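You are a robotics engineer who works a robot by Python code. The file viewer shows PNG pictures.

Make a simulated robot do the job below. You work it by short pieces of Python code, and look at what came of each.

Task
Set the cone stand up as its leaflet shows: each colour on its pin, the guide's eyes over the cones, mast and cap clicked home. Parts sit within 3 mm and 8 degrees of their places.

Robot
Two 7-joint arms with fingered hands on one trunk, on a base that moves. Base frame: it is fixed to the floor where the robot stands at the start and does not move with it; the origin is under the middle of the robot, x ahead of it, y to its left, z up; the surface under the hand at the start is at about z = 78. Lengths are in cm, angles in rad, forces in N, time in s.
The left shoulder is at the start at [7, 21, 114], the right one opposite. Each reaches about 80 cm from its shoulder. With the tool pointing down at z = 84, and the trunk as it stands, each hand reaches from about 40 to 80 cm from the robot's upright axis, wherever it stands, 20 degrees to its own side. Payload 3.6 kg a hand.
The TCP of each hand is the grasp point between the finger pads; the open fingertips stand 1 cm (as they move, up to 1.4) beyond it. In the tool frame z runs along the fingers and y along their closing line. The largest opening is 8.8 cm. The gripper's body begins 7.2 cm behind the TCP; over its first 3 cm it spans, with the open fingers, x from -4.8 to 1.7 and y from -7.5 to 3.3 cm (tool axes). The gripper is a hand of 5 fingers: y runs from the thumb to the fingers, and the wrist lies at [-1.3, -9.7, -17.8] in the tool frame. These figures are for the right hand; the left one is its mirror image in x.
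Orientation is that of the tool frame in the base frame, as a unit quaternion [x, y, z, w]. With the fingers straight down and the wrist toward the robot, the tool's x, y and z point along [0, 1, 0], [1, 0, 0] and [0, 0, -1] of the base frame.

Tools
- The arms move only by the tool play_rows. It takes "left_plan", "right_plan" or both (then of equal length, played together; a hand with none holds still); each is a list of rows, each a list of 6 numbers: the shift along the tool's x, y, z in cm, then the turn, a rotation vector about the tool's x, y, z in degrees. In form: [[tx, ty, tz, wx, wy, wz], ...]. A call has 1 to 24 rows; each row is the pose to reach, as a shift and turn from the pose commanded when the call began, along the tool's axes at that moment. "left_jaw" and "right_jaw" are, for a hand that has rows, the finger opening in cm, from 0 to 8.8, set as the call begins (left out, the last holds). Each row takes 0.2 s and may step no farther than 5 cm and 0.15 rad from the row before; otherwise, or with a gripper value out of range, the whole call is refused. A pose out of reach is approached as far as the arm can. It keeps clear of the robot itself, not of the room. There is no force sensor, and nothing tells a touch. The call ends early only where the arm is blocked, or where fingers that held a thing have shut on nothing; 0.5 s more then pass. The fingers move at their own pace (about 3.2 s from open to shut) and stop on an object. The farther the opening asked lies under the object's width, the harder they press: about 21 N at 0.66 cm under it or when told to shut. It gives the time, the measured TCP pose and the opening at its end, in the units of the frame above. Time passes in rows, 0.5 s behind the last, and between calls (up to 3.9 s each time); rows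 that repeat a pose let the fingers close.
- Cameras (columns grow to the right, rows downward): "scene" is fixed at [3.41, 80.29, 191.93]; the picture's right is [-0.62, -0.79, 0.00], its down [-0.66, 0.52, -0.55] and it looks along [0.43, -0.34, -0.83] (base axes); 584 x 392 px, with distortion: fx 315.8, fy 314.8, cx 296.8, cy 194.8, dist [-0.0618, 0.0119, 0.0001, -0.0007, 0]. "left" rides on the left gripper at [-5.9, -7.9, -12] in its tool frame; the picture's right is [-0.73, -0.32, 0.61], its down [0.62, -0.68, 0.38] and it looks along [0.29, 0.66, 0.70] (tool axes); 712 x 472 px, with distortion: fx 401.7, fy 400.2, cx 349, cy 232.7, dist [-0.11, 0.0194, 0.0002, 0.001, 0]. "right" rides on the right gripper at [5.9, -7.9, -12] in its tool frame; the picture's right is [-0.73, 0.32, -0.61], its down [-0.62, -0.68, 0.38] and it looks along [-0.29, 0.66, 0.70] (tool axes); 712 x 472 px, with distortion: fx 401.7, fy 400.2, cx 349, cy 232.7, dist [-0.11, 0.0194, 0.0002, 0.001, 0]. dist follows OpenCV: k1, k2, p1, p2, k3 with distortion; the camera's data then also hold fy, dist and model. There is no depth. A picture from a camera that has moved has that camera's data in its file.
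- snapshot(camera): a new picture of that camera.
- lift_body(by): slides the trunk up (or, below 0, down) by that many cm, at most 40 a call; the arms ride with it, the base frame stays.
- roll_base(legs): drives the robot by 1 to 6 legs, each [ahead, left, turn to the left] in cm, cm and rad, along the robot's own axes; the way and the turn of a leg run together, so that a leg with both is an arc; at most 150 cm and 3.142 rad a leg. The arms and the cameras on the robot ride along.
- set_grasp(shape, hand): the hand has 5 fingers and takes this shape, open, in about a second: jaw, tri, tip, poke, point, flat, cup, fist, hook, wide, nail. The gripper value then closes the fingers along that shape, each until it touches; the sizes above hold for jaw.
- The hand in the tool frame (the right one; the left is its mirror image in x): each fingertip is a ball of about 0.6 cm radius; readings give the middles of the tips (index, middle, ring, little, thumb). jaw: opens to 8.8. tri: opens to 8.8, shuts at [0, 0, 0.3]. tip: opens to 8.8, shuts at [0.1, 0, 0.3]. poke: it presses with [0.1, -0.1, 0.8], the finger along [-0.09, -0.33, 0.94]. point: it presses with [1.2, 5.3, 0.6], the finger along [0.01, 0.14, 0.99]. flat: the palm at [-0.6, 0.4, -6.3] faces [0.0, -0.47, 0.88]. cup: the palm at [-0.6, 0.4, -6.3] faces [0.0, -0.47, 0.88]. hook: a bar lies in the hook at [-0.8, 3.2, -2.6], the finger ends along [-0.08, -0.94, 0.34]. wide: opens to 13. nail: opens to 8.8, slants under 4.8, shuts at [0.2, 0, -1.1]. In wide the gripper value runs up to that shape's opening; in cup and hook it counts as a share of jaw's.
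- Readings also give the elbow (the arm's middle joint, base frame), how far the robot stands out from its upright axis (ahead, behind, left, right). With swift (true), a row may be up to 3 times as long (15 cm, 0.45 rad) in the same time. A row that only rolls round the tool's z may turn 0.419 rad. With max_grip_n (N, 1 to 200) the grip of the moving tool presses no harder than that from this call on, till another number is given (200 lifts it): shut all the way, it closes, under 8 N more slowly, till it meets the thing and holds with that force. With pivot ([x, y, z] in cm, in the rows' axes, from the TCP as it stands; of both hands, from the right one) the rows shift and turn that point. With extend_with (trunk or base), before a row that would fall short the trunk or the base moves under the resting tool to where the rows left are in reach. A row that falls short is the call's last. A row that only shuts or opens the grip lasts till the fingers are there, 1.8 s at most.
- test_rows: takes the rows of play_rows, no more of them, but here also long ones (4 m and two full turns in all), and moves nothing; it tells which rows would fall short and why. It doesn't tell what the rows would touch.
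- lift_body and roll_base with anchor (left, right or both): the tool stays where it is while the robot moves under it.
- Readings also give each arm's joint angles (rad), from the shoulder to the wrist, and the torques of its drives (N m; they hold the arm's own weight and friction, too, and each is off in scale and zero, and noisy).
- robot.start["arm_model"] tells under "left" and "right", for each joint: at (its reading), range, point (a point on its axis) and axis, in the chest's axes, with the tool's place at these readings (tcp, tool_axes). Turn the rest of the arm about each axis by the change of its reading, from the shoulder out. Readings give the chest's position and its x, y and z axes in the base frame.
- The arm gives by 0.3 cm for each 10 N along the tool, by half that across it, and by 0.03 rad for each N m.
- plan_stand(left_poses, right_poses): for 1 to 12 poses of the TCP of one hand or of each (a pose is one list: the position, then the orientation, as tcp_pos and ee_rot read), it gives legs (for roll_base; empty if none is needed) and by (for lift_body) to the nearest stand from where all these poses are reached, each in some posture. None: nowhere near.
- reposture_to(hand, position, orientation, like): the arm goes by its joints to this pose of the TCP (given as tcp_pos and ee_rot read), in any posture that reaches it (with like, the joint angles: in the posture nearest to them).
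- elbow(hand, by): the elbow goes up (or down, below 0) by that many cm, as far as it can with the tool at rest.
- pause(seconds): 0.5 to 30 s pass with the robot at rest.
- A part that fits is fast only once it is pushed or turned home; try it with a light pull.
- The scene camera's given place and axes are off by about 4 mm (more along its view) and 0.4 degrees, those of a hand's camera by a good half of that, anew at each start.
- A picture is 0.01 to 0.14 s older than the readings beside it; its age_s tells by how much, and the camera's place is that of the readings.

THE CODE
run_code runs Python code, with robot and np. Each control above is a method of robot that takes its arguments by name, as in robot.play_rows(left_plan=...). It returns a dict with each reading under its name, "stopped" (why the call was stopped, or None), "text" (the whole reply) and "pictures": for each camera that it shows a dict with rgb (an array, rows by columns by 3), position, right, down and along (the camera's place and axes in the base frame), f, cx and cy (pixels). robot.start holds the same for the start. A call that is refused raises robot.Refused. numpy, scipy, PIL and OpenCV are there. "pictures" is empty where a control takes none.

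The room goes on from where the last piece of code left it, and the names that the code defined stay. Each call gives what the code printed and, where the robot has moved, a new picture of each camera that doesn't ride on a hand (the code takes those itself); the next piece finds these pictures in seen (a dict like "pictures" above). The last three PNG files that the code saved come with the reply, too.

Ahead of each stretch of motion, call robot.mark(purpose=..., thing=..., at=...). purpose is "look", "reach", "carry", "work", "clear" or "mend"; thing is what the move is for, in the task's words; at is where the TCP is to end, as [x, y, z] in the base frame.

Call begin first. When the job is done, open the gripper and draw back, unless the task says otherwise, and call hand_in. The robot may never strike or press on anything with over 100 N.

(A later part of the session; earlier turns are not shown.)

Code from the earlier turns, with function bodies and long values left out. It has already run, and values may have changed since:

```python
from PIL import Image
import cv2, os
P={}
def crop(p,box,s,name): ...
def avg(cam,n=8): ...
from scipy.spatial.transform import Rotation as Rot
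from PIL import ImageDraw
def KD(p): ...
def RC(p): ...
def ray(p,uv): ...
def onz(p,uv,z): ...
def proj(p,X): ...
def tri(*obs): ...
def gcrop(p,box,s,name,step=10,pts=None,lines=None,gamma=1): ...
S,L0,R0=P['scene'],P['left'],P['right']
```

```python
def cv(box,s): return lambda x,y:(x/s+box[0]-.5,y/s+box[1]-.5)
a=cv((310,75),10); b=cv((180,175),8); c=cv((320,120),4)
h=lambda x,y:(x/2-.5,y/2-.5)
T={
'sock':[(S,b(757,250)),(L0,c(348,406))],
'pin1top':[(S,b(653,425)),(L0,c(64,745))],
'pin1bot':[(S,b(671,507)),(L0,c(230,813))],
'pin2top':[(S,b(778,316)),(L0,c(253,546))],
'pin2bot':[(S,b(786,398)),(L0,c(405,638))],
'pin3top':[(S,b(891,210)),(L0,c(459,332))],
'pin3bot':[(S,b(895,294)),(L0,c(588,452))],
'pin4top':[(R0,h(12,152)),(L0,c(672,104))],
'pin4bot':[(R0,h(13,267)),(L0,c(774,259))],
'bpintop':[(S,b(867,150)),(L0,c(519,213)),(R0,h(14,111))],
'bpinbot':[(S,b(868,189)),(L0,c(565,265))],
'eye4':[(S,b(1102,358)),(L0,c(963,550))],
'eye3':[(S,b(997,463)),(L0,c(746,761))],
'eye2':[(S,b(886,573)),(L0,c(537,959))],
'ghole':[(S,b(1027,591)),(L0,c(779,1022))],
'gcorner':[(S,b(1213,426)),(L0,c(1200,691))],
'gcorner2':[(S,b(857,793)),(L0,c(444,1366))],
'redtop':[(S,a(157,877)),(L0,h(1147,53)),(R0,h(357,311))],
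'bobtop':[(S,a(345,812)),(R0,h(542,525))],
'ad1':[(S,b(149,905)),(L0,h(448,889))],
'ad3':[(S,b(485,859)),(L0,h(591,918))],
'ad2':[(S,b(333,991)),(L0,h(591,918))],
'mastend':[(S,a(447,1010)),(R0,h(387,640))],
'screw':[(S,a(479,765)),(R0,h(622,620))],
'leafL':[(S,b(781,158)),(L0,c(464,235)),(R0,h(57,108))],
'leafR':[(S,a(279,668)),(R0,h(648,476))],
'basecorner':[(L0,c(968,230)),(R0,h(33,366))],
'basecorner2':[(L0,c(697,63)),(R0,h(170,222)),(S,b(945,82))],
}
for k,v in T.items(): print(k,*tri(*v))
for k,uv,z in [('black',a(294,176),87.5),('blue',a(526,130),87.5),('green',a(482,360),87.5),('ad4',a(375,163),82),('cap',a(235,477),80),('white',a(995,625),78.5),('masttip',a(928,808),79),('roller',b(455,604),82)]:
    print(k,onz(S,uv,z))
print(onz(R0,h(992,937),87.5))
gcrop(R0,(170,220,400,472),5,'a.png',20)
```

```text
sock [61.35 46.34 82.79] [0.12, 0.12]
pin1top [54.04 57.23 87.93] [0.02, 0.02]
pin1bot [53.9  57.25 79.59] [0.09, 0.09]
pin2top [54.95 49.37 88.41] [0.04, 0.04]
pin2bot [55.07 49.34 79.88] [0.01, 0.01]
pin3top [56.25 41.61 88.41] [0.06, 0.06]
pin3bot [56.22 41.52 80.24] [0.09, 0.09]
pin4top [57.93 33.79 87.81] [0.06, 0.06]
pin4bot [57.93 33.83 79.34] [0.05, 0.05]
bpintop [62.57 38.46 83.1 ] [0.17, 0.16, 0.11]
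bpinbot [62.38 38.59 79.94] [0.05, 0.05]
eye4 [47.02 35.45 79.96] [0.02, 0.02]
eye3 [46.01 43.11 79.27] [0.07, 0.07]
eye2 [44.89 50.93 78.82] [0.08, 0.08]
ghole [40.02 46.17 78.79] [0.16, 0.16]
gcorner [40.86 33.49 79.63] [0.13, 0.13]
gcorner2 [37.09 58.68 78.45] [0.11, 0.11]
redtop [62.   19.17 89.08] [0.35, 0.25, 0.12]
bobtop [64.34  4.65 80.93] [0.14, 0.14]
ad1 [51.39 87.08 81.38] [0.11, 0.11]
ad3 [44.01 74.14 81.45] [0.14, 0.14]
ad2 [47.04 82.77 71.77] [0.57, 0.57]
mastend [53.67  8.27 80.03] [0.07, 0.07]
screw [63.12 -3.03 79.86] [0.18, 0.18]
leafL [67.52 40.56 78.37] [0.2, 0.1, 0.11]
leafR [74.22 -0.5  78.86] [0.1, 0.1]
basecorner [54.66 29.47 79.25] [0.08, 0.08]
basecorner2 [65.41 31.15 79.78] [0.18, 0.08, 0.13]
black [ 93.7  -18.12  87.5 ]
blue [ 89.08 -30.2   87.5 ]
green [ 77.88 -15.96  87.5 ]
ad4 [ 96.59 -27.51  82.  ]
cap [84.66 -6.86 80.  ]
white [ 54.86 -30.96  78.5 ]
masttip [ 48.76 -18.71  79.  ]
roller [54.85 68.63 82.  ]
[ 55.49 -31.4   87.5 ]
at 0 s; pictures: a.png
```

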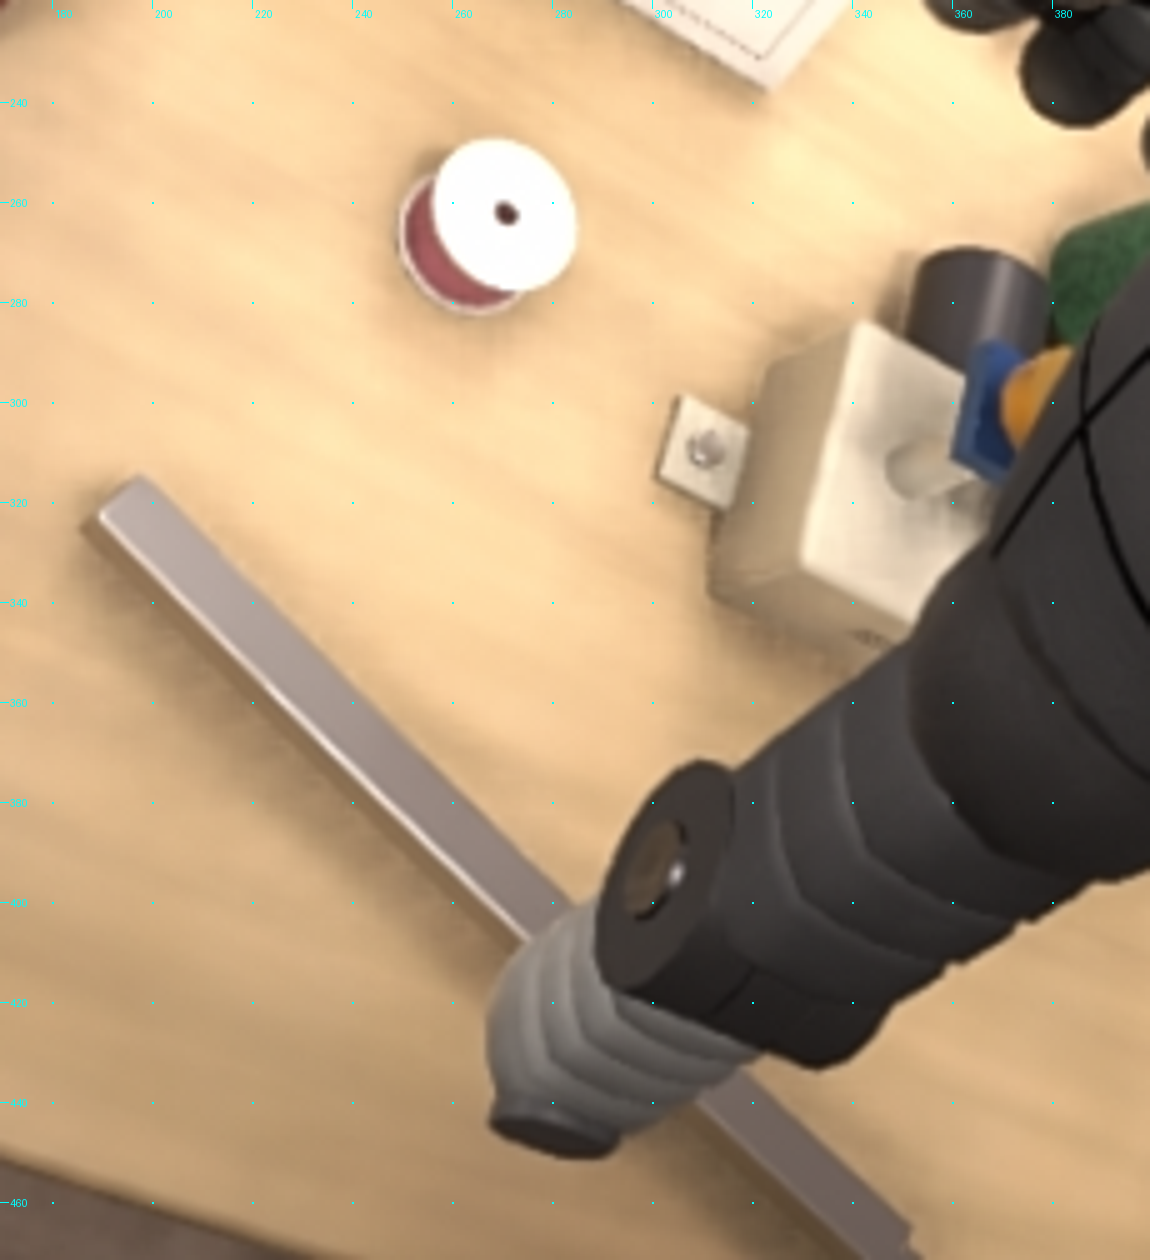

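```python
from scipy.optimize import least_squares
st=robot.start
for hnd,p in (('left',L0),('right',R0)):
    Rt=Rot.from_quat(st[hnd+'_ee_rot']).as_matrix()
    print(list(st[hnd+'_ee_rot']),list(st[hnd+'_tcp_pos']),Rt.T@(p['position']-st[hnd+'_tcp_pos']), (Rt.T@RC(p)).T.round(4).tolist())
T.pop('ad2',None); T.pop('mastend',None)
def adj(p,x):
    q=dict(p); R=Rot.from_rotvec(x[3:]).as_matrix()@RC(p)
    q['position']=p['position']+x[:3]; q['right'],q['down'],q['along']=R.T; return q
cams=[S,L0,R0]; names=list(T)
X0=np.array([tri(*T[k])[0] for k in names])
def res(x):
    cs=[adj(p,x[6*i:6*i+6]) for i,p in enumerate(cams)]; X=dict(zip(names,x[18:].reshape(-1,3))); r=[]
    for k in names:
        for p,uv in T[k]:
            i=[j for j in range(3) if cams[j] is p][0]
            r+=list((proj(cs[i],X[k])-uv)/(0.4 if i==0 else 0.7))
    r+=list(x[:3]/.4)+list(x[3:6]/.006)+list(x[6:9]/.2)+list(x[9:12]/.004)+list(x[12:15]/.2)+list(x[15:18]/.004)
    for k in ['leafL','leafR']: r.append((X[k][2]-78.1)/.3)
    for g in (['pin1top','pin2top','pin3top','pin4top'],['pin1bot','pin2bot','pin3bot','pin4bot','bpinbot'],['eye2','eye3','eye4'],['ghole','gcorner','gcorner2'],['ad1','ad3']):
        for k in g[1:]: r.append((X[k][2]-X[g[0]][2])/.05)
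    for k in ['pin1','pin2','pin3','pin4','bpin']: r+=list((X[k+'top']-X[k+'bot'])[:2]/.03)
    return np.array(r)
so=least_squares(res,np.r_[np.zeros(18),X0.ravel()],loss='soft_l1',x_scale='jac')
print(so.cost,so.x[:18].reshape(3,6).round(4).tolist())
for k,x in zip(names,so.x[18:].reshape(-1,3)): print(k,x)
S1,L1,R1=[adj(p,so.x[6*i:6*i+6]) for i,p in enumerate(cams)]
def ortho(p,xr,yr,z,s,name,step=10):
    xs=np.arange(xr[1],xr[0],-1/s); ys=np.arange(yr[1],yr[0],-1/s)
    G=np.stack(np.meshgrid(xs,ys,indexing='ij'),-1); G=np.concatenate([G,np.full(G.shape[:2]+(1,),z)],-1)
    K,D=KD(p); Xc=(G-p['position'])@RC(p); x=Xc[...,0]/Xc[...,2]; y=Xc[...,1]/Xc[...,2]; r2=x*x+y*y
    k=1+D[0]*r2+D[1]*r2*r2
    u=K[0,0]*(x*k+2*D[2]*x*y+D[3]*(r2+2*x*x))+K[0,2]; v=K[1,1]*(y*k+D[2]*(r2+2*y*y)+2*D[3]*x*y)+K[1,2]
    im=Image.fromarray(cv2.remap(p['rgb'],u.astype(np.float32),v.astype(np.float32),cv2.INTER_CUBIC)); d=ImageDraw.Draw(im)
    for X in np.arange(np.ceil(xr[0]/step)*step,xr[1],step):
        d.text((2,(xr[1]-X)*s-5),'%g'%X,fill=(0,255,255))
        for Y in np.arange(np.ceil(yr[0]/step)*step,yr[1],step):
            px,py=(yr[1]-Y)*s,(xr[1]-X)*s; d.line([px-3,py,px+3,py],fill=(0,255,255)); d.line([px,py-3,px,py+3],fill=(0,255,255))
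            d.text((px,2),'%g'%Y,fill=(0,255,255))
    im.save(name); return im
ortho(S1,(10,115),(-50,110),78,9,'a.png')
ortho(S1,(-40,80),(-60,100),15,6,'b.png')
```

```text
[0.707, 0.707, -0.001, -0.001] [37.6, 43.88, 109.33] [ -5.87  -7.85 -12.09] [[-0.7262, -0.3225, 0.6071], [0.6234, -0.6811, 0.3839], [0.2897, 0.6573, 0.6957]]
[0.708, 0.707, 0.001, 0.0] [46.74, 7.75, 108.54] [  6.1   -8.12 -12.09] [[-0.7252, 0.3233, -0.6079], [-0.6238, -0.6821, 0.3815], [-0.2913, 0.6559, 0.6963]]
5.870690529003126 [[0.1156, 0.0497, -0.1776, 0.0034, -0.0008, -0.0013], [-0.1314, -0.0046, 0.1163, 0.0, -0.0004, 0.0013], [0.09, -0.0077, -0.0116, 0.0003, -0.0007, -0.0009]]
sock [61.73 46.56 82.17]
pin1top [54.17 57.51 87.7 ]
pin1bot [54.16 57.51 79.2 ]
pin2top [55.44 49.62 87.71]
pin2bot [55.44 49.62 79.2 ]
pin3top [56.74 41.71 87.7 ]
pin3bot [56.74 41.71 79.2 ]
pin4top [58.07 33.82 87.7 ]
pin4bot [58.07 33.83 79.2 ]
bpintop [62.89 38.66 82.66]
bpinbot [62.89 38.66 79.2 ]
eye4 [47.7  35.34 78.24]
eye3 [46.4  43.26 78.24]
eye2 [45.09 51.18 78.24]
ghole [40.27 46.39 77.99]
gcorner [41.35 33.34 77.99]
gcorner2 [37.17 59.01 77.99]
redtop [62.22 19.23 88.74]
bobtop [65.02  4.41 79.79]
ad1 [51.48 87.46 81.25]
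ad3 [44.11 74.5  81.24]
screw [64.03 -3.66 78.2 ]
leafL [67.78 40.73 78.02]
leafR [74.86 -0.71 78.06]
basecorner [54.76 29.47 79.15]
basecorner2 [65.81 31.27 79.29]
at 0 s; pictures: a.png, b.png
```

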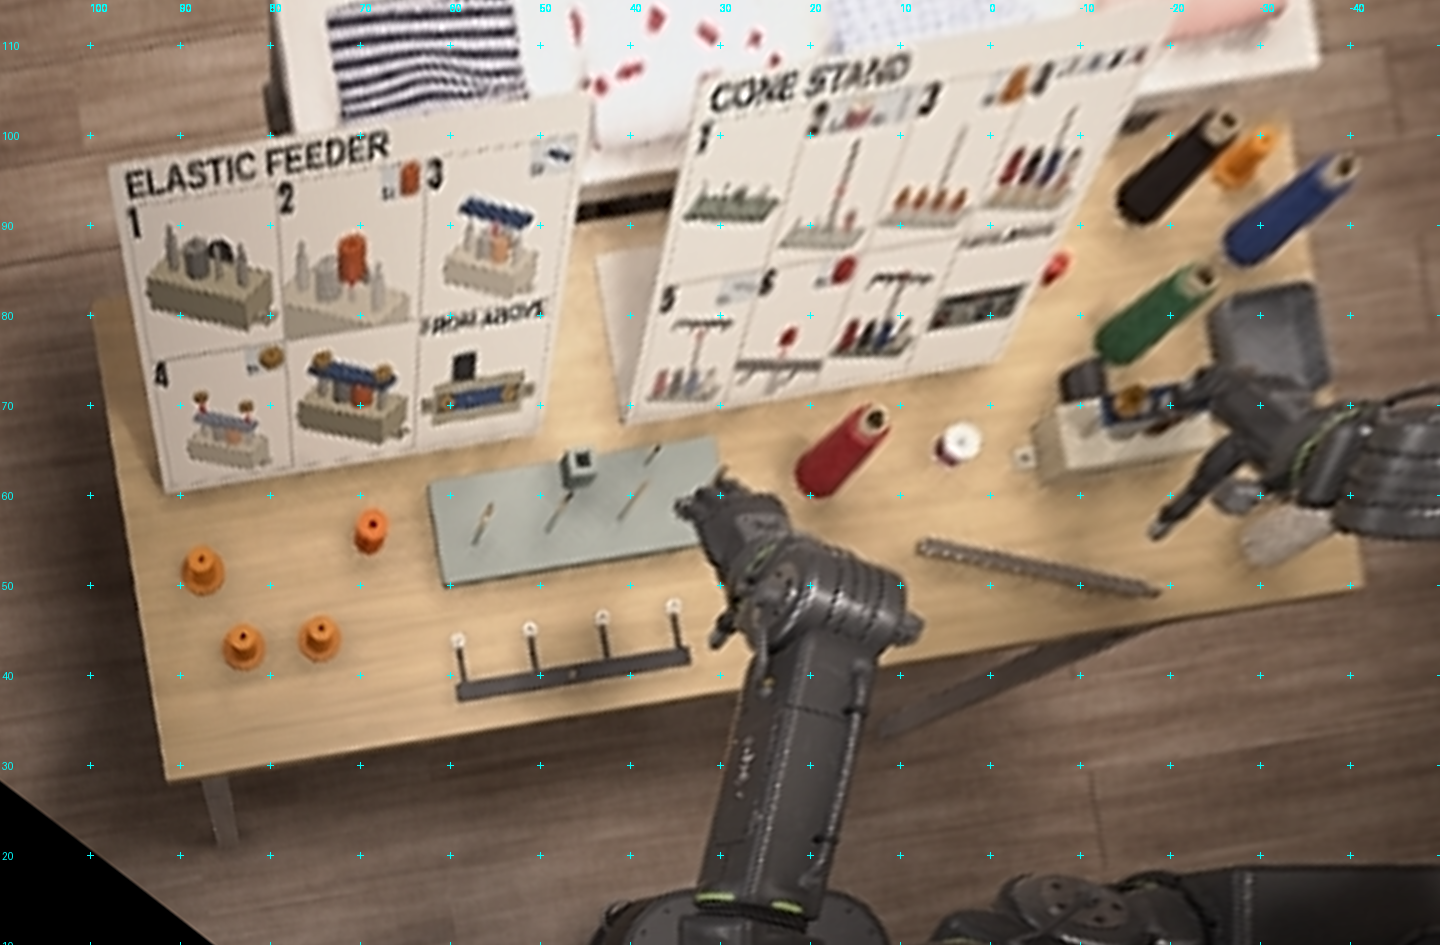

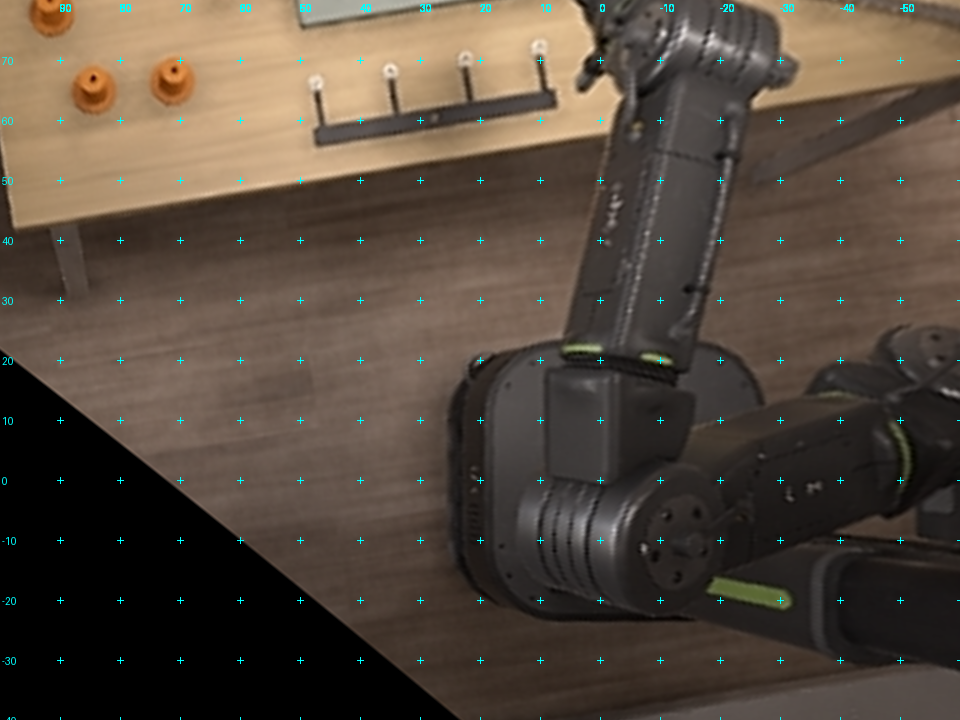

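```python
AM=st['arm_model']
def rodr(a,t):
    K=np.array([[0,-a[2],a[1]],[a[2],0,-a[0]],[-a[1],a[0],0]]); return np.eye(3)+np.sin(t)*K+(1-np.cos(t))*K@K
for hnd in AM:
    m=AM[hnd]; m['A']=[np.array(x)/np.linalg.norm(x) for x in m['axis']]; m['P']=np.array(m['point']); u,s_,vt=np.linalg.svd(np.array(m['tool_axes']).T); m['R']=u@vt
def fk(hnd,q,full=False):
    m=AM[hnd]; R=np.eye(3); t=np.zeros(3); pts=[];ax=[]
    for i in range(7):
        pts.append(R@m['P'][i]+t); ax.append(R@m['A'][i])
        Ri=rodr(m['A'][i],q[i]-m['at'][i]); ti=m['P'][i]-Ri@m['P'][i]
        t=R@ti+t; R=R@Ri
    p=R@np.array(m['tcp'])+t; Rt=R@m['R']
    return (p,Rt,np.array(pts),np.array(ax)) if full else (p,Rt)
def Rz(d): return Rot.from_euler('z',d,degrees=True).as_matrix()
def Rx(d): return Rot.from_euler('x',d,degrees=True).as_matrix()
def Ry(d): return Rot.from_euler('y',d,degrees=True).as_matrix()
DOWN=np.array([[0,1,0],[1,0,0],[0,0,-1.]]).T
def down(yaw,pitch=0): return Rz(yaw)@DOWN@Rx(-pitch)   # pitch>0: fingers lean forward
def ik1(hnd,p,R,q,it=60,center=0.03):
    rg=np.array(AM[hnd]['range']); q=np.array(q,float); mid=rg.mean(1); hw=(rg[:,1]-rg[:,0])/2
    for i in range(it):
        pp,RR,pts,ax=fk(hnd,q,True)
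        e=np.r_[(p-pp)/30,Rot.from_matrix(R@RR.T).as_rotvec()]
        J=np.vstack([np.cross(ax,pp-pts).T/30,ax.T])
        Ji=J.T@np.linalg.inv(J@J.T+0.003*np.eye(6))
        dq=Ji@e
        if i<it-10: dq+=(np.eye(7)-np.linalg.pinv(J)@J)@(-((q-mid)/hw)**5/hw)*center*5
        n=np.abs(dq).max()
        if n>.3: dq*=.3/n
        q=np.clip(q+dq,rg[:,0]+.01,rg[:,1]-.01)
    pp,RR,pts,ax=fk(hnd,q,True)
    return q,np.linalg.norm(p-pp)+30*np.linalg.norm(Rot.from_matrix(R@RR.T).as_rotvec()),pts
rng=np.random.default_rng(0)
def ik(hnd,p,R,base,n=4,q0=None):
    Rb=Rz(base[2]); o=np.array([base[0],base[1],base[3]])
    pc=Rb.T@(np.array(p)-o); Rc=Rb.T@R; rg=np.array(AM[hnd]['range']); out=[]
    seeds=[q0] if q0 is not None else [[1.0,.8,-1.0,1.5,1.5,-.9,0],[.5,.4,-.3,1.5,0,0,0],AM['left']['at'],AM['right']['at']][:n]
    for s in seeds:
        q,e,pts=ik1(hnd,pc,Rc,s)
        mg=np.minimum(q-rg[:,0],rg[:,1]-q).min()
        out.append((round(e,1),-round(mg,2),q,Rb@pts[3]+o,Rb@pts[5]+o))
    out.sort(key=lambda x:x[:2]); return out[0]
def show(n,hnd,p,R,base,**k):
    e,mg,q,el,wr=ik(hnd,p,R,base,**k); print(n,hnd,'err',e,'margin',-mg,q,'elbow',el.round(0),'wrist',wr.round(0)); return q
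YAW=9.35
def upright(th): 
    z=np.array([np.cos(np.radians(th)),np.sin(np.radians(th)),0]);x=np.array([0,0,-1.]);return np.array([x,np.cross(z,x),z]).T
e5=cv((170,220),5)
for uv in [e5(100,515),e5(140,475),e5(530,938),e5(570,905),e5(912,1230)]: print(onz(R1,uv,79.1))
for uv in [a(447,1008),a(928,808)]: print(onz(S1,uv,78.7))
B0=(0,0,0,114)
show('mastpick','left',[50.8,-9,78.7],down(-11),B0)
show('bob','right',[65,4.4,79],down(20),B0)
for B in [B0,(10,10,9,114),(8,30,9,114),(4,38,9,114)]:
    print(B)
    for z in (104,96):
      for th in (YAW-90,YAW): show('mastins %d'%th,'left',[61.7,46.5,z],upright(th),B)
crop(S,(380,160,584,392),4,'a.png')
print(onz(S1,(492,370),0),onz(S1,(584,262),0))
```

```text
[53.58  8.25 79.1 ]
[54.77  8.03 79.1 ]
[51.03 -4.48 79.1 ]
[52.1  -5.03 79.1 ]
[ 49.79 -16.41  79.1 ]
[54.37  7.94 78.7 ]
[ 48.78 -18.18  78.7 ]
mastpick left err 0.0 margin 0.32 [ 1.43  0.07 -1.97  1.53  0.72 -1.09  1.64] elbow [ 37.  20. 109.] wrist [42. -6. 96.]
bob right err 0.0 margin 0.44 [ 1.15  0.04 -1.38  0.89  0.76 -0.88  0.64] elbow [ 35. -20. 102.] wrist [56. -0. 97.]
(0, 0, 0, 114)
mastins -80 left err 1.4 margin 0.01 [ 1.33  0.86 -1.75  0.2   0.35  1.4   2.92] elbow [ 28.  42. 108.] wrist [ 49.  62. 103.]
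mastins 9 left err 0.0 margin 0.37 [ 0.5  -0.03  0.46  1.76 -0.7  -0.65  1.91] elbow [24. 21. 88.] wrist [ 46.  34. 103.]
mastins -80 left err 3.2 margin 0.06 [ 0.94  0.8  -0.4   0.34  2.39 -1.35 -0.18] elbow [ 26.  42. 103.] wrist [48. 61. 96.]
mastins 9 left err 0.0 margin 0.21 [ 0.28  0.51 -0.09  1.62 -0.82 -0.95  2.8 ] elbow [17. 36. 89.] wrist [46. 34. 95.]
(10, 10, 9, 114)
mastins -80 left err 0.0 margin 0.52 [ 0.47  0.91 -0.23  1.45  2.33 -0.89  0.28] elbow [21. 57. 98.] wrist [ 49.  62. 103.]
mastins 9 left err 0.0 margin 0.36 [ 0.21 -0.04 -0.07  2.12 -0.92 -0.99  2.16] elbow [23. 32. 85.] wrist [ 46.  34. 103.]
mastins -80 left err 0.0 margin 0.54 [ 1.32  1.13 -1.86  1.31  0.54  0.88  2.42] elbow [ 24.  60. 109.] wrist [49. 62. 95.]
mastins 9 left err 0.0 margin 0.42 [ 0.1   0.14 -0.19  1.98 -1.05 -1.    2.57] elbow [19. 36. 84.] wrist [46. 34. 95.]
(8, 30, 9, 114)
mastins -80 left err 0.0 margin 0.68 [ 0.65  0.82 -0.71  1.84  1.84 -0.32  0.79] elbow [23. 75. 98.] wrist [ 49.  62. 103.]
mastins 9 left err 0.0 margin 0.1 [ 0.26 -0.3  -0.54  1.87 -1.45 -1.25  2.42] elbow [23. 43. 87.] wrist [ 46.  34. 103.]
mastins -80 left err 0.0 margin 0.81 [ 0.42  0.64 -0.53  1.7   1.95 -0.44  0.41] elbow [21. 71. 92.] wrist [49. 62. 95.]
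mastins 9 left err 0.0 margin 0.16 [ 0.16 -0.24 -0.53  1.74 -1.53 -1.2   2.69] elbow [20. 44. 85.] wrist [46. 34. 95.]
(4, 38, 9, 114)
mastins -80 left err 0.0 margin 0.79 [ 0.87  0.64 -0.97  1.72  1.35 -0.2   1.28] elbow [26. 79. 99.] wrist [ 49.  62. 103.]
mastins 9 left err 0.6 margin 0.01 [ 0.45 -0.39 -0.64  1.52 -1.49 -1.4   2.59] elbow [24. 49. 90.] wrist [ 46.  34. 102.]
mastins -80 left err 0.0 margin 0.89 [ 0.6   0.49 -0.75  1.59  1.76 -0.3   0.57] elbow [23. 75. 92.] wrist [49. 62. 95.]
mastins 9 left err 0.0 margin 0.01 [ 0.34 -0.39 -0.61  1.37 -1.6  -1.34  2.83] elbow [21. 48. 89.] wrist [46. 34. 95.]
[-53.9   -9.78   0.  ] [ -57.79 -113.75    0.  ]
at 0 s; pictures: a.png
```

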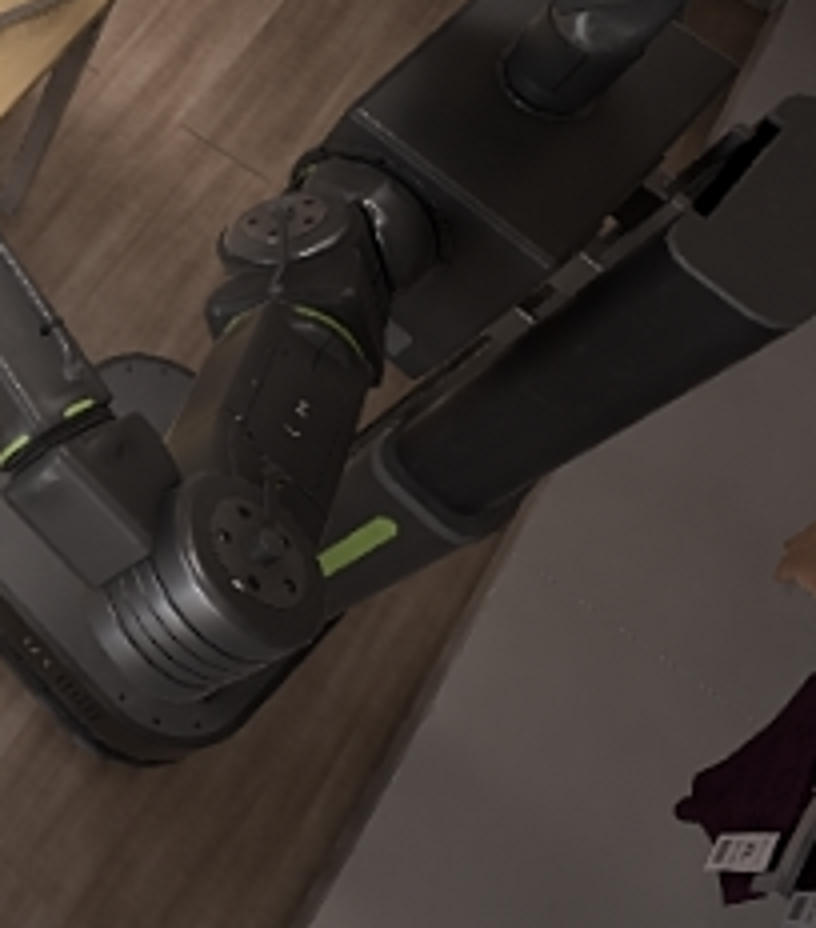

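```python
from scipy.spatial.transform import Slerp
from scipy.ndimage import gaussian_filter1d
LOG=[st]; last=st
def meas(hnd,r=None):
    r=r or last; return np.array(r[hnd+'_tcp_pos'],float),Rot.from_quat(r[hnd+'_ee_rot']).as_matrix()
def chest(r=None):
    r=r or last; u,s_,vt=np.linalg.svd(np.array(r['chest axes']).T); return np.array(r['chest position']),u@vt
def fkw(hnd,r=None):
    r=r or last; o,Rc=chest(r); p,R=fk(hnd,r[hnd+'_joint angles']); return o+Rc@p,Rc@R
cur={k:meas(k) for k in ('left','right')}
def dense(start,wps,blend=3.0,v=4.0,w=0.125):
    # polyline through the waypoints, corners rounded; returns poses and their cost in rows
    ps=[start[0]]+[np.array(x[0],float) for x in wps]; Rs=[start[1]]+[x[1] for x in wps]
    Pp=[];Q=[]
    for i in range(len(ps)-1):
        d=max(np.linalg.norm(ps[i+1]-ps[i]),np.linalg.norm(Rot.from_matrix(Rs[i].T@Rs[i+1]).as_rotvec())*v/w)
        n=max(int(d/0.1),2); t=np.arange(n)/n
        Pp+=list(ps[i]+np.outer(t,ps[i+1]-ps[i])); Q+=list(Slerp([0,1],Rot.from_matrix([Rs[i],Rs[i+1]]))(t).as_quat())
    Pp.append(ps[-1]);Q.append(Rot.from_matrix(Rs[-1]).as_quat()); Pp=np.array(Pp);Q=np.array(Q)
    for i in range(1,len(Q)):
        if Q[i]@Q[i-1]<0: Q[i]*=-1
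    if len(wps)>1 and blend>0:
        A=np.c_[Pp,Q]; k=min(int(blend*20),len(A)-1)
        A=gaussian_filter1d(np.pad(A,((k,k),(0,0)),mode='reflect',reflect_type='odd'),k/4.01,axis=0)[k:-k]; Pp,Q=A[:,:3],A[:,3:]
    Rr=Rot.from_quat(Q)
    c=np.maximum(np.linalg.norm(np.diff(Pp,axis=0),axis=1)/v,(Rr[:-1].inv()*Rr[1:]).magnitude()/w)+1e-9
    return Pp,Rr,np.r_[0,np.cumsum(c)]
def prof(n,ramp=2.5):
    t=np.arange(n)+.5; s=np.minimum(1,np.minimum(t,n-t)/ramp); return np.cumsum(s)/s.sum(),s.sum()
def plan(left=None,right=None,n=None,**k):
    D={hn:dense(cur[hn],w_,**k) for hn,w_ in (('left',left),('right',right)) if w_}
    tot=max(d[2][-1] for d in D.values()); N=n or 1
    while True:
        f,_=prof(N)
        if np.diff(np.r_[0,f]).max()*tot<=1.0: break
        N+=1
    out={}
    for hn,(Pp,Rr,c) in D.items():
        s=np.clip(f*c[-1],0,c[-1]); out[hn]=list(zip(np.array([np.interp(s,c,Pp[:,i]) for i in range(3)]).T,Slerp(c,Rr)(s).as_matrix()))
    return out
def rows(c0,poses): return [[float(x) for x in np.r_[c0[1].T@(p-c0[0]),Rot.from_matrix(c0[1].T@R).as_rotvec(degrees=True)]] for p,R in poses]
def test(left=None,right=None,**k):
    pl=plan(left,right,**k); N=len(next(iter(pl.values()))); idx=np.unique(np.linspace(0,N-1,min(N,24)).round().astype(int))
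    r=robot.test_rows(**{hn+'_plan':rows(cur[hn],[ps[i] for i in idx]) for hn,ps in pl.items()}); print(N,'rows:',r['text']); return r
def rec(r):
    global last; last=r; LOG.append(r); return r
def status(hs=('left','right')):
    for hn in hs:
        p,R=meas(hn); pf,Rf=fkw(hn)
        print(hn,'cmd',cur[hn][0],'meas-cmd',p-cur[hn][0],Rot.from_matrix(R@cur[hn][1].T).as_rotvec(degrees=True),'fk-cmd',pf-cur[hn][0],Rot.from_matrix(Rf@cur[hn][1].T).as_rotvec(degrees=True),'open',last[hn+'_opening'])
        print('  q',last[hn+'_joint angles'],'tau',last[hn+'_joint torques'],'elbow',last[hn+'_elbow']); print('  tips',last[hn+'_fingertips'])
    print('t',last['clock'],'base',last['robot x, y, heading'],'chest',last['chest position'])
def move(left=None,right=None,lj=None,rj=None,hold=0,extra={},quiet=False,**k):
    pl=plan(left,right,**k)
    for hn in pl: pl[hn]+=[pl[hn][-1]]*hold
    N=len(next(iter(pl.values()))); nc=-(-N//24); cuts=np.linspace(0,N,nc+1).round().astype(int)
    for i in range(nc):
        kw={hn+'_plan':rows(cur[hn],ps[cuts[i]:cuts[i+1]]) for hn,ps in pl.items()}
        if i==0:
            if lj is not None: kw['left_jaw']=lj
            if rj is not None: kw['right_jaw']=rj
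        r=rec(robot.play_rows(**kw,**extra))
        if r['stopped']:
            print('STOPPED',r['stopped'],r['text'][:600])
            for hn in pl: cur[hn]=meas(hn)
            break
        for hn in pl: cur[hn]=pl[hn][cuts[i+1]-1]
    if not quiet: status(list(pl))
    return r
def snap(cam,n=4):
    p=avg(cam,n); p['r']=last; p['cam']=cam
    if cam!='scene': p['cmd']=cur[cam]
    return p
for p,cn in ((S,'scene'),(L0,'left'),(R0,'right')):
    p['r']=st;p['cam']=cn
    if cn!='scene': p['cmd']=cur[cn]
w=[([64.8,4.4,87.5],down(20))]
test(right=w)
robot.mark(purpose='reach',thing='bobbin',at=[64.9,4.4,79.3])
r=rec(robot.set_grasp(shape='tri',hand='right')); print(r['text'])
r=move(right=w,rj=5.6)
print(r['text']); print(r['pictures'].keys())
Ra=snap('right'); gcrop(Ra,(0,0,712,472),2,'a.png',50)
print(Ra['position'],cur['right'][1].T@(Ra['position']-cur['right'][0]))
```

```text
10 rows: every row is in reach
right fingertips at the last pose, as now bent (base frame): [[69.1, 6.5, 87.4], [69.7, 5.2, 87.3], [70.2, 3.9, 87.6], [70.4, 2.6, 89.2], [60.0, 2.6, 87.5]]
clock: 0.9
left_tcp_pos: [37.59, 43.84, 109.33]
left_ee_rot: [0.707, 0.707, -0.001, -0.001]
left_opening: 8.78
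left_shape: jaw
left_fingertips: [[-0.47, 4.9, 0.25], [0.9, 5.04, 0.24], [2.3, 5.07, 0.02], [3.57, 4.8, -1.65], [0.0, -5.0, 0.16]]
left_joint angles: [0.815, 2.08, -0.618, 2.119, 1.843, -0.979, 0.262]
left_joint torques: [2.2, 7.43, 5.43, -1.67, -0.11, 0.36, -0.04]
left_elbow: [-1.12, 48.49, 125.18]
right_tcp_pos: [46.73, 7.7, 108.58]
right_ee_rot: [0.708, 0.707, 0.0, 0.0]
right_opening: 8.66
right_shape: tri
right_fingertips: [[0.71, 4.89, 0.21], [-0.75, 5.0, 0.28], [-2.14, -0.71, -4.21], [-3.09, -0.69, -4.65], [0.02, -4.98, 0.11]]
right_joint angles: [2.133, 0.143, -1.738, 1.773, 1.452, -1.412, 1.648]
right_joint torques: [11.12, 1.8, 5.2, -3.02, -0.53, -0.02, 0.03]
right_elbow: [33.42, -22.87, 130.05]
trunk travel left (down, up): [-67.6, 26.4]
robot x, y, heading: [0.28, -0.09, 0.001]
stands out: [53.1, 26.7, 55.7, 27.9]
chest position: [0.22, 0.17, 114.02]
chest axes: [[1.0, 0.0, -0.0018], [0.0, 1.0, -0.0017], [0.0018, 0.0017, 1.0]]
right cmd [64.8  4.4 87.5] meas-cmd [ 0.09 -0.14 -0.03] [ 0.04  0.25 -0.21] fk-cmd [-0.18 -0.12  0.17] [ 0.19  0.18 -0.2 ] open 5.69
  q [1.627, 0.096, -1.993, 1.11, 1.288, -0.747, 0.92] tau [15.23, -0.71, 5.0, -1.93, -0.17, 0.3, 0.06] elbow [37.85, -21.3, 114.68]
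  tips [[0.66, 3.44, 0.26], [-0.73, 3.36, 0.26], [-2.1, -0.73, -4.56], [-3.1, -0.68, -5.17], [0.03, -3.51, 0.24]]
t 3.5 base [0.28, -0.09, 0.001] chest [0.19, 0.26, 114.08]
clock: 3.5
left_tcp_pos: [37.59, 43.83, 109.34]
left_ee_rot: [0.707, 0.707, -0.001, -0.001]
left_opening: 8.78
left_shape: jaw
left_fingertips: [[-0.47, 4.9, 0.25], [0.9, 5.04, 0.24], [2.3, 5.07, 0.02], [3.57, 4.8, -1.65], [0.0, -5.0, 0.16]]
left_joint angles: [0.819, 2.082, -0.623, 2.122, 1.841, -0.976, 0.262]
left_joint torques: [1.89, 7.11, 5.71, -1.81, -0.03, 0.27, -0.05]
left_elbow: [-1.36, 48.54, 125.14]
right_tcp_pos: [64.89, 4.26, 87.47]
right_ee_rot: [0.575, 0.818, -0.001, -0.002]
right_opening: 5.69
right_shape: tri
right_fingertips: [[0.66, 3.44, 0.26], [-0.73, 3.36, 0.26], [-2.1, -0.73, -4.56], [-3.1, -0.68, -5.17], [0.03, -3.51, 0.24]]
right_joint angles: [1.627, 0.096, -1.993, 1.11, 1.288, -0.747, 0.92]
right_joint torques: [15.23, -0.71, 5.0, -1.93, -0.17, 0.3, 0.06]
right_elbow: [37.85, -21.3, 114.68]
right joints allow a turn about the tool's z of: [1.047, -1.047]
trunk travel left (down, up): [-67.6, 26.4]
robot x, y, heading: [0.28, -0.09, 0.001]
stands out: [70.9, 26.7, 55.7, 28.8]
chest position: [0.19, 0.26, 114.08]
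chest axes: [[1.0, 0.0, -0.0023], [0.0, 1.0, -0.0016], [0.0023, 0.0016, 1.0]]
dict_keys([])
[55.35  7.23 99.58] [  5.89  -7.91 -12.08]
at 4 s; pictures: scene, a.png
```

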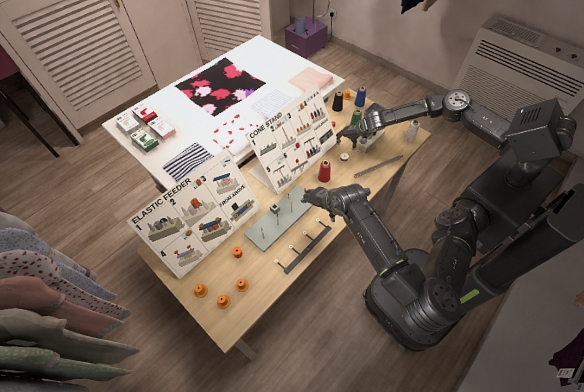

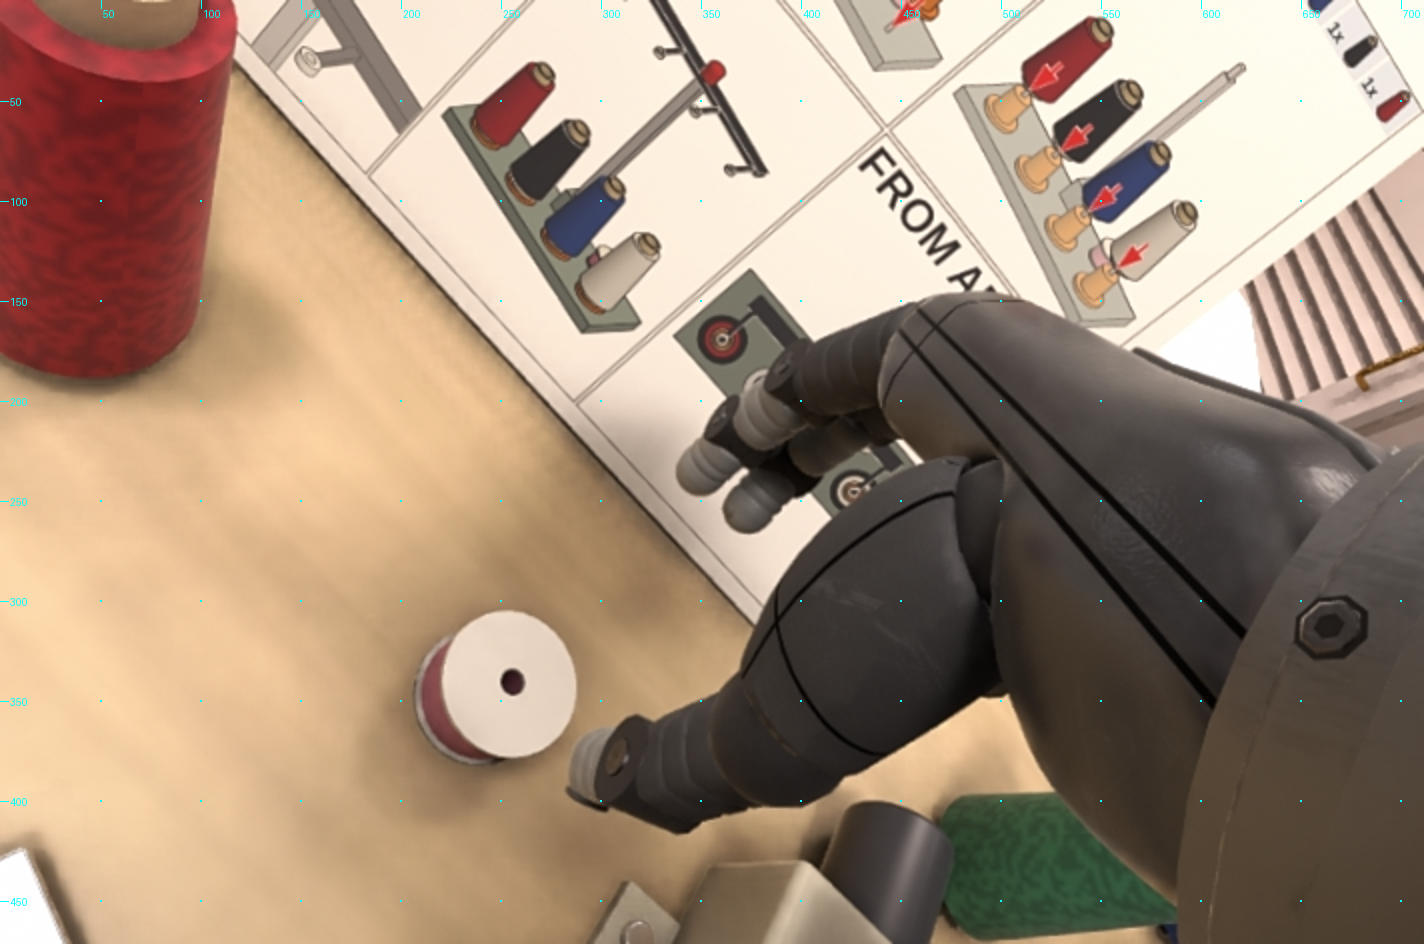

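```python
from scipy.ndimage import map_coordinates
def camtool(p):
    t,R=meas(p['cam'],p['r']); return R.T@(p['position']-t), R.T@RC(p)
for p in (R0,Ra): print(camtool(p)[0],camtool(p)[1].T.round(4).tolist())
def circ(c,r,R=np.eye(3),n=60,a0=0,a1=360):
    t=np.radians(np.linspace(a0,a1,n)); return np.array(c)+r*(np.outer(np.cos(t),R[:,0])+np.outer(np.sin(t),R[:,1]))
def ball(p,c,r):
    d=c-p['position']; d/=np.linalg.norm(d); u=np.cross(d,[0.1,.2,1]);u/=np.linalg.norm(u); return proj(p,circ(c,r,np.array([u,np.cross(d,u),d]).T))
def tiplines(p):
    t,R=meas(p['cam'],p['r']); return [ball(p,t+R@np.array(x),0.6) for x in p['r'][p['cam']+'_fingertips']]
def edges(p,pts,rad=3,chan=None,sign=0):
    # sub-pixel edge points along the normals of a projected curve
    im=p['rgb'].astype(float); tg=np.gradient(pts,axis=0); nr=np.c_[tg[:,1],-tg[:,0]]; nr/=np.linalg.norm(nr,axis=1)[:,None]
    if ((pts-pts.mean(0))*nr).sum()<0: nr=-nr
    s=np.arange(-rad,rad+.01,.1); out=[];stg=[]
    for q,n in zip(pts,nr):
        xy=q+np.outer(s,n); pr=np.array([map_coordinates(im[...,c],[xy[:,1],xy[:,0]],order=1,mode='nearest') for c in range(3)]).T
        g=gaussian_filter1d(pr,6,axis=0,order=1,mode='nearest')*10
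        g=np.linalg.norm(g,axis=1) if chan is None else (g@np.array(chan))*sign if sign else np.abs(g@np.array(chan))
        i=g.argmax(); out.append(xy[i]); stg.append(g[i])
    return np.array(out),np.array(stg)
def fitcirc(p,c,r,rad=4,fixr=False,thr=8,a0=0,a1=360,**k):
    c=np.array(c,float)
    for it in range(3):
        E,sg=edges(p,proj(p,circ(c,r,n=80,a0=a0,a1=a1)),rad if it==0 else min(rad,2.5),**k); E=E[sg>thr]
        W=np.array([onz(p,e,c[2]) for e in E])
        f=lambda x:np.linalg.norm(W[:,:2]-x[:2],axis=1)-(r if fixr else x[2])
        s=least_squares(f,[c[0],c[1],r],loss='cauchy',f_scale=.02); c[:2]=s.x[:2]; r=r if fixr else s.x[2]
    return c,r,E,float(np.median(np.abs(f(s.x))))
X,e=tri((R0,e5(506,213)),(Ra,h(512,682))); print(X,e)
print(tri((S1,a(345,812)),(Ra,h(512,682))))
print('screw',tri((R0,e5(706,448)),(Ra,h(637,935))),tri((R0,e5(681,394)),(Ra,h(628,881))))
for z in (79.6,80,80.4):
    print(z,[ (lambda o:(o[0],round(o[1],3),round(o[3],3)))(fitcirc(p,onz(p,uv,z),1.75)) for p,uv in ((R0,e5(506,213)),(Ra,h(512,682)))])
o=fitcirc(Ra,onz(Ra,h(512,682),80),0.3,rad=2.5);print(o[0],o[1])
cb,rb,E,_=fitcirc(Ra,onz(Ra,h(512,682),80),1.75)
gcrop(Ra,(190,190,420,430),5,'a.png',20,lines=tiplines(Ra)+[proj(Ra,circ(cb,rb)),proj(Ra,circ(cb-[0,0,2],rb))])
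gcrop(L0,(250,180,470,470),4,'b.png',20,lines=tiplines(L0),gamma=.7)
```

```text
[  6.1   -8.12 -12.09] [[-0.7252, 0.3233, -0.6079], [-0.6238, -0.6821, 0.3815], [-0.2913, 0.6559, 0.6963]]
[  6.05  -8.02 -12.07] [[-0.7262, 0.3246, -0.606], [-0.6244, -0.6804, 0.3838], [-0.2878, 0.6571, 0.6967]]
[65.35  4.28 79.15] [0.03, 0.03]
(array([65.05,  4.39, 79.76]), [0.01, 0.01])
screw (array([64.51, -4.04, 77.35]), [0.04, 0.04]) (array([65.26, -2.67, 77.52]), [0.04, 0.04])
79.6 [(array([65.02,  4.34, 79.6 ]), np.float64(1.969), 0.013), (array([65.15,  4.36, 79.6 ]), np.float64(1.95), 0.005)]
80 [(array([64.76,  4.44, 80.  ]), np.float64(1.949), 0.013), (array([64.95,  4.41, 80.  ]), np.float64(1.911), 0.005)]
80.4 [(array([64.5 ,  4.53, 80.4 ]), np.float64(1.931), 0.012), (array([64.76,  4.47, 80.4 ]), np.float64(1.872), 0.005)]
[64.96  4.41 80.  ] 0.3413117105932677
at 4 s; pictures: a.png, b.png
```

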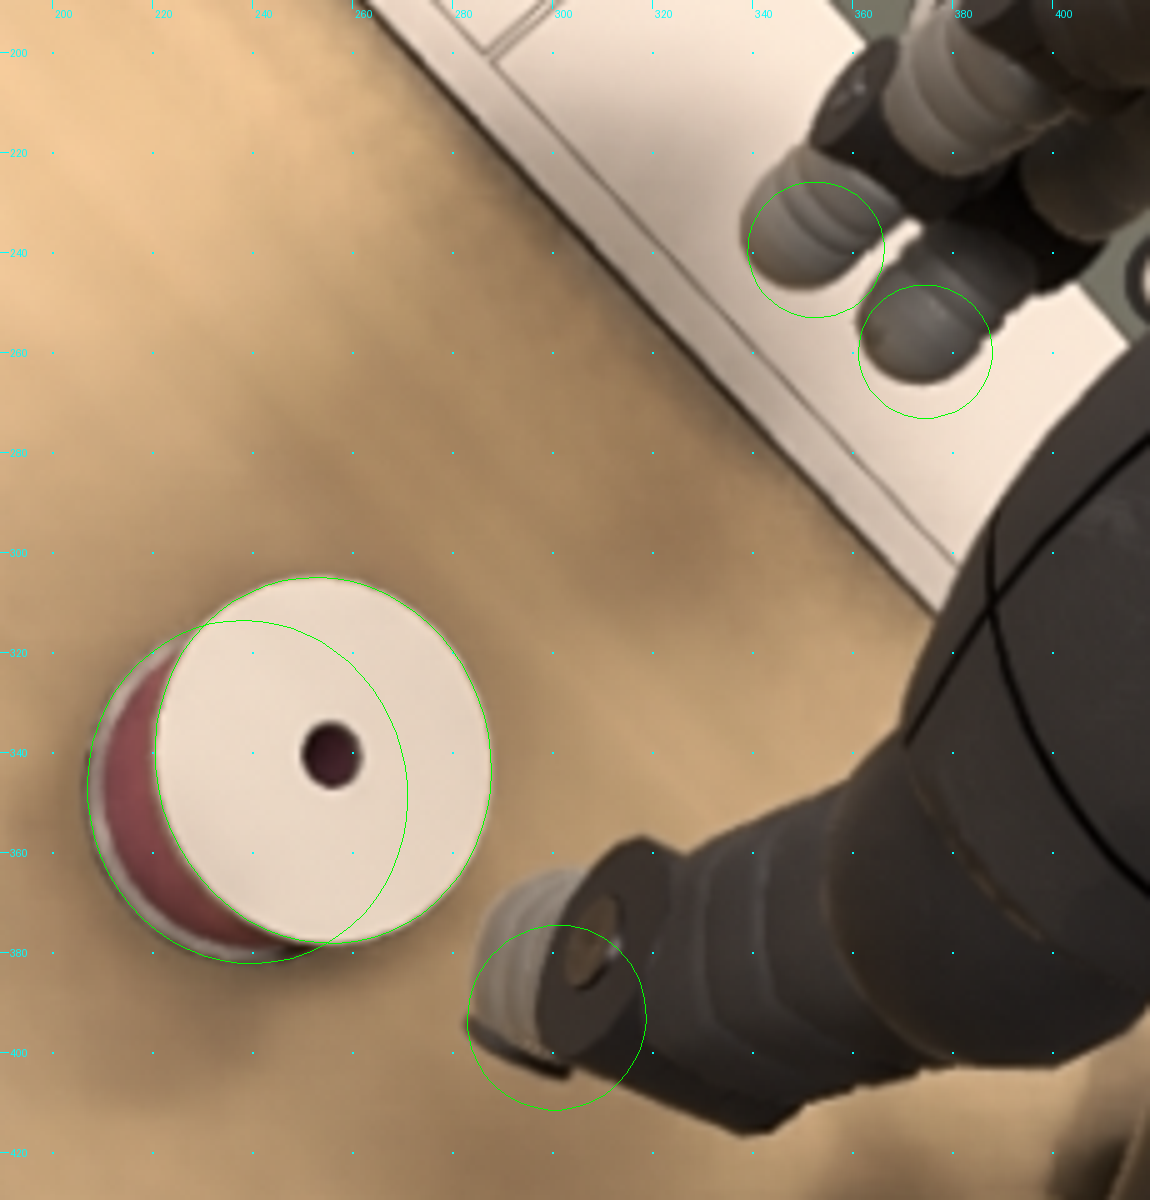

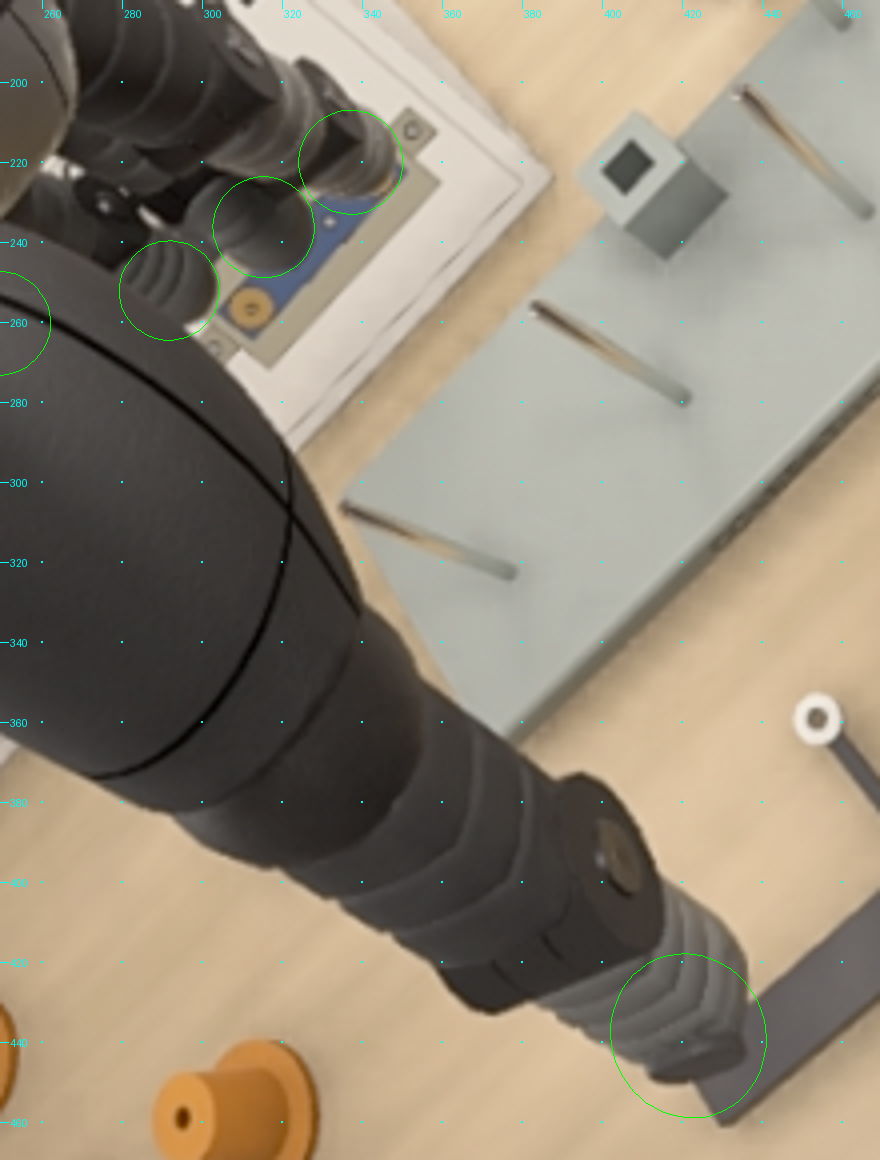

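```python
r=move(right=[([65.05,4.42,79.05],down(20))],v=3)
Rb=snap('right')
def grip(hn,val,f=None,quiet=False):
    kw={hn+'_plan':[[0]*6],hn+'_jaw':val}
    if f: kw['max_grip_n']=f
    r=rec(robot.play_rows(**kw))
    if r['stopped']: print('STOPPED',r['stopped'])
    if not quiet: status([hn])
    return r
c_,r_,E,m_=fitcirc(Rb,[65.15,4.35,79.5],1.96,rad=10); print(c_,r_,m_)
if np.linalg.norm(c_[:2]-meas('right')[0][:2])<0.45:
    grip('right',0,10)
Rc=snap('right')
gcrop(Rb,(190,190,450,450),4,'a.png',20,lines=tiplines(Rb),pts=E)
gcrop(Rc,(190,190,450,450),4,'b.png',20)
```

```text
right cmd [65.05  4.42 79.05] meas-cmd [-0.04 -0.05  0.04] [-0.03  0.16 -0.21] fk-cmd [-0.32 -0.11  0.11] [ 0.26  0.17 -0.1 ] open 5.69
  q [1.44, 0.031, -2.014, 0.937, 1.185, -0.637, 0.918] tau [15.53, -0.66, 4.18, -1.17, -0.27, 0.13, 0.09] elbow [37.39, -19.17, 109.07]
  tips [[0.66, 3.44, 0.26], [-0.73, 3.36, 0.26], [-2.1, -0.73, -4.56], [-3.1, -0.68, -5.17], [0.03, -3.51, 0.24]]
t 5.8 base [0.28, -0.09, 0.001] chest [0.19, 0.27, 114.08]
[65.31  4.2  79.5 ] 1.990531101793144 0.008247843890443085
right cmd [65.05  4.42 79.05] meas-cmd [ 0.01 -0.05  0.05] [ 0.04  0.25 -0.21] fk-cmd [-0.21 -0.28  0.13] [ 0.1   0.2  -0.27] open 3.11
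  q [1.44, 0.031, -2.014, 0.932, 1.189, -0.639, 0.913] tau [15.16, -0.75, 4.56, -1.32, -0.21, 0.26, 0.07] elbow [37.34, -19.28, 108.7]
  tips [[0.78, 2.01, 0.3], [-0.64, 1.91, 0.29], [-2.08, -0.61, -5.07], [-2.99, -0.73, -5.68], [0.05, -2.52, 0.22]]
t 7.8 base [0.28, -0.09, 0.001] chest [0.19, 0.27, 114.08]
at 8 s; pictures: scene, a.png, b.png
```

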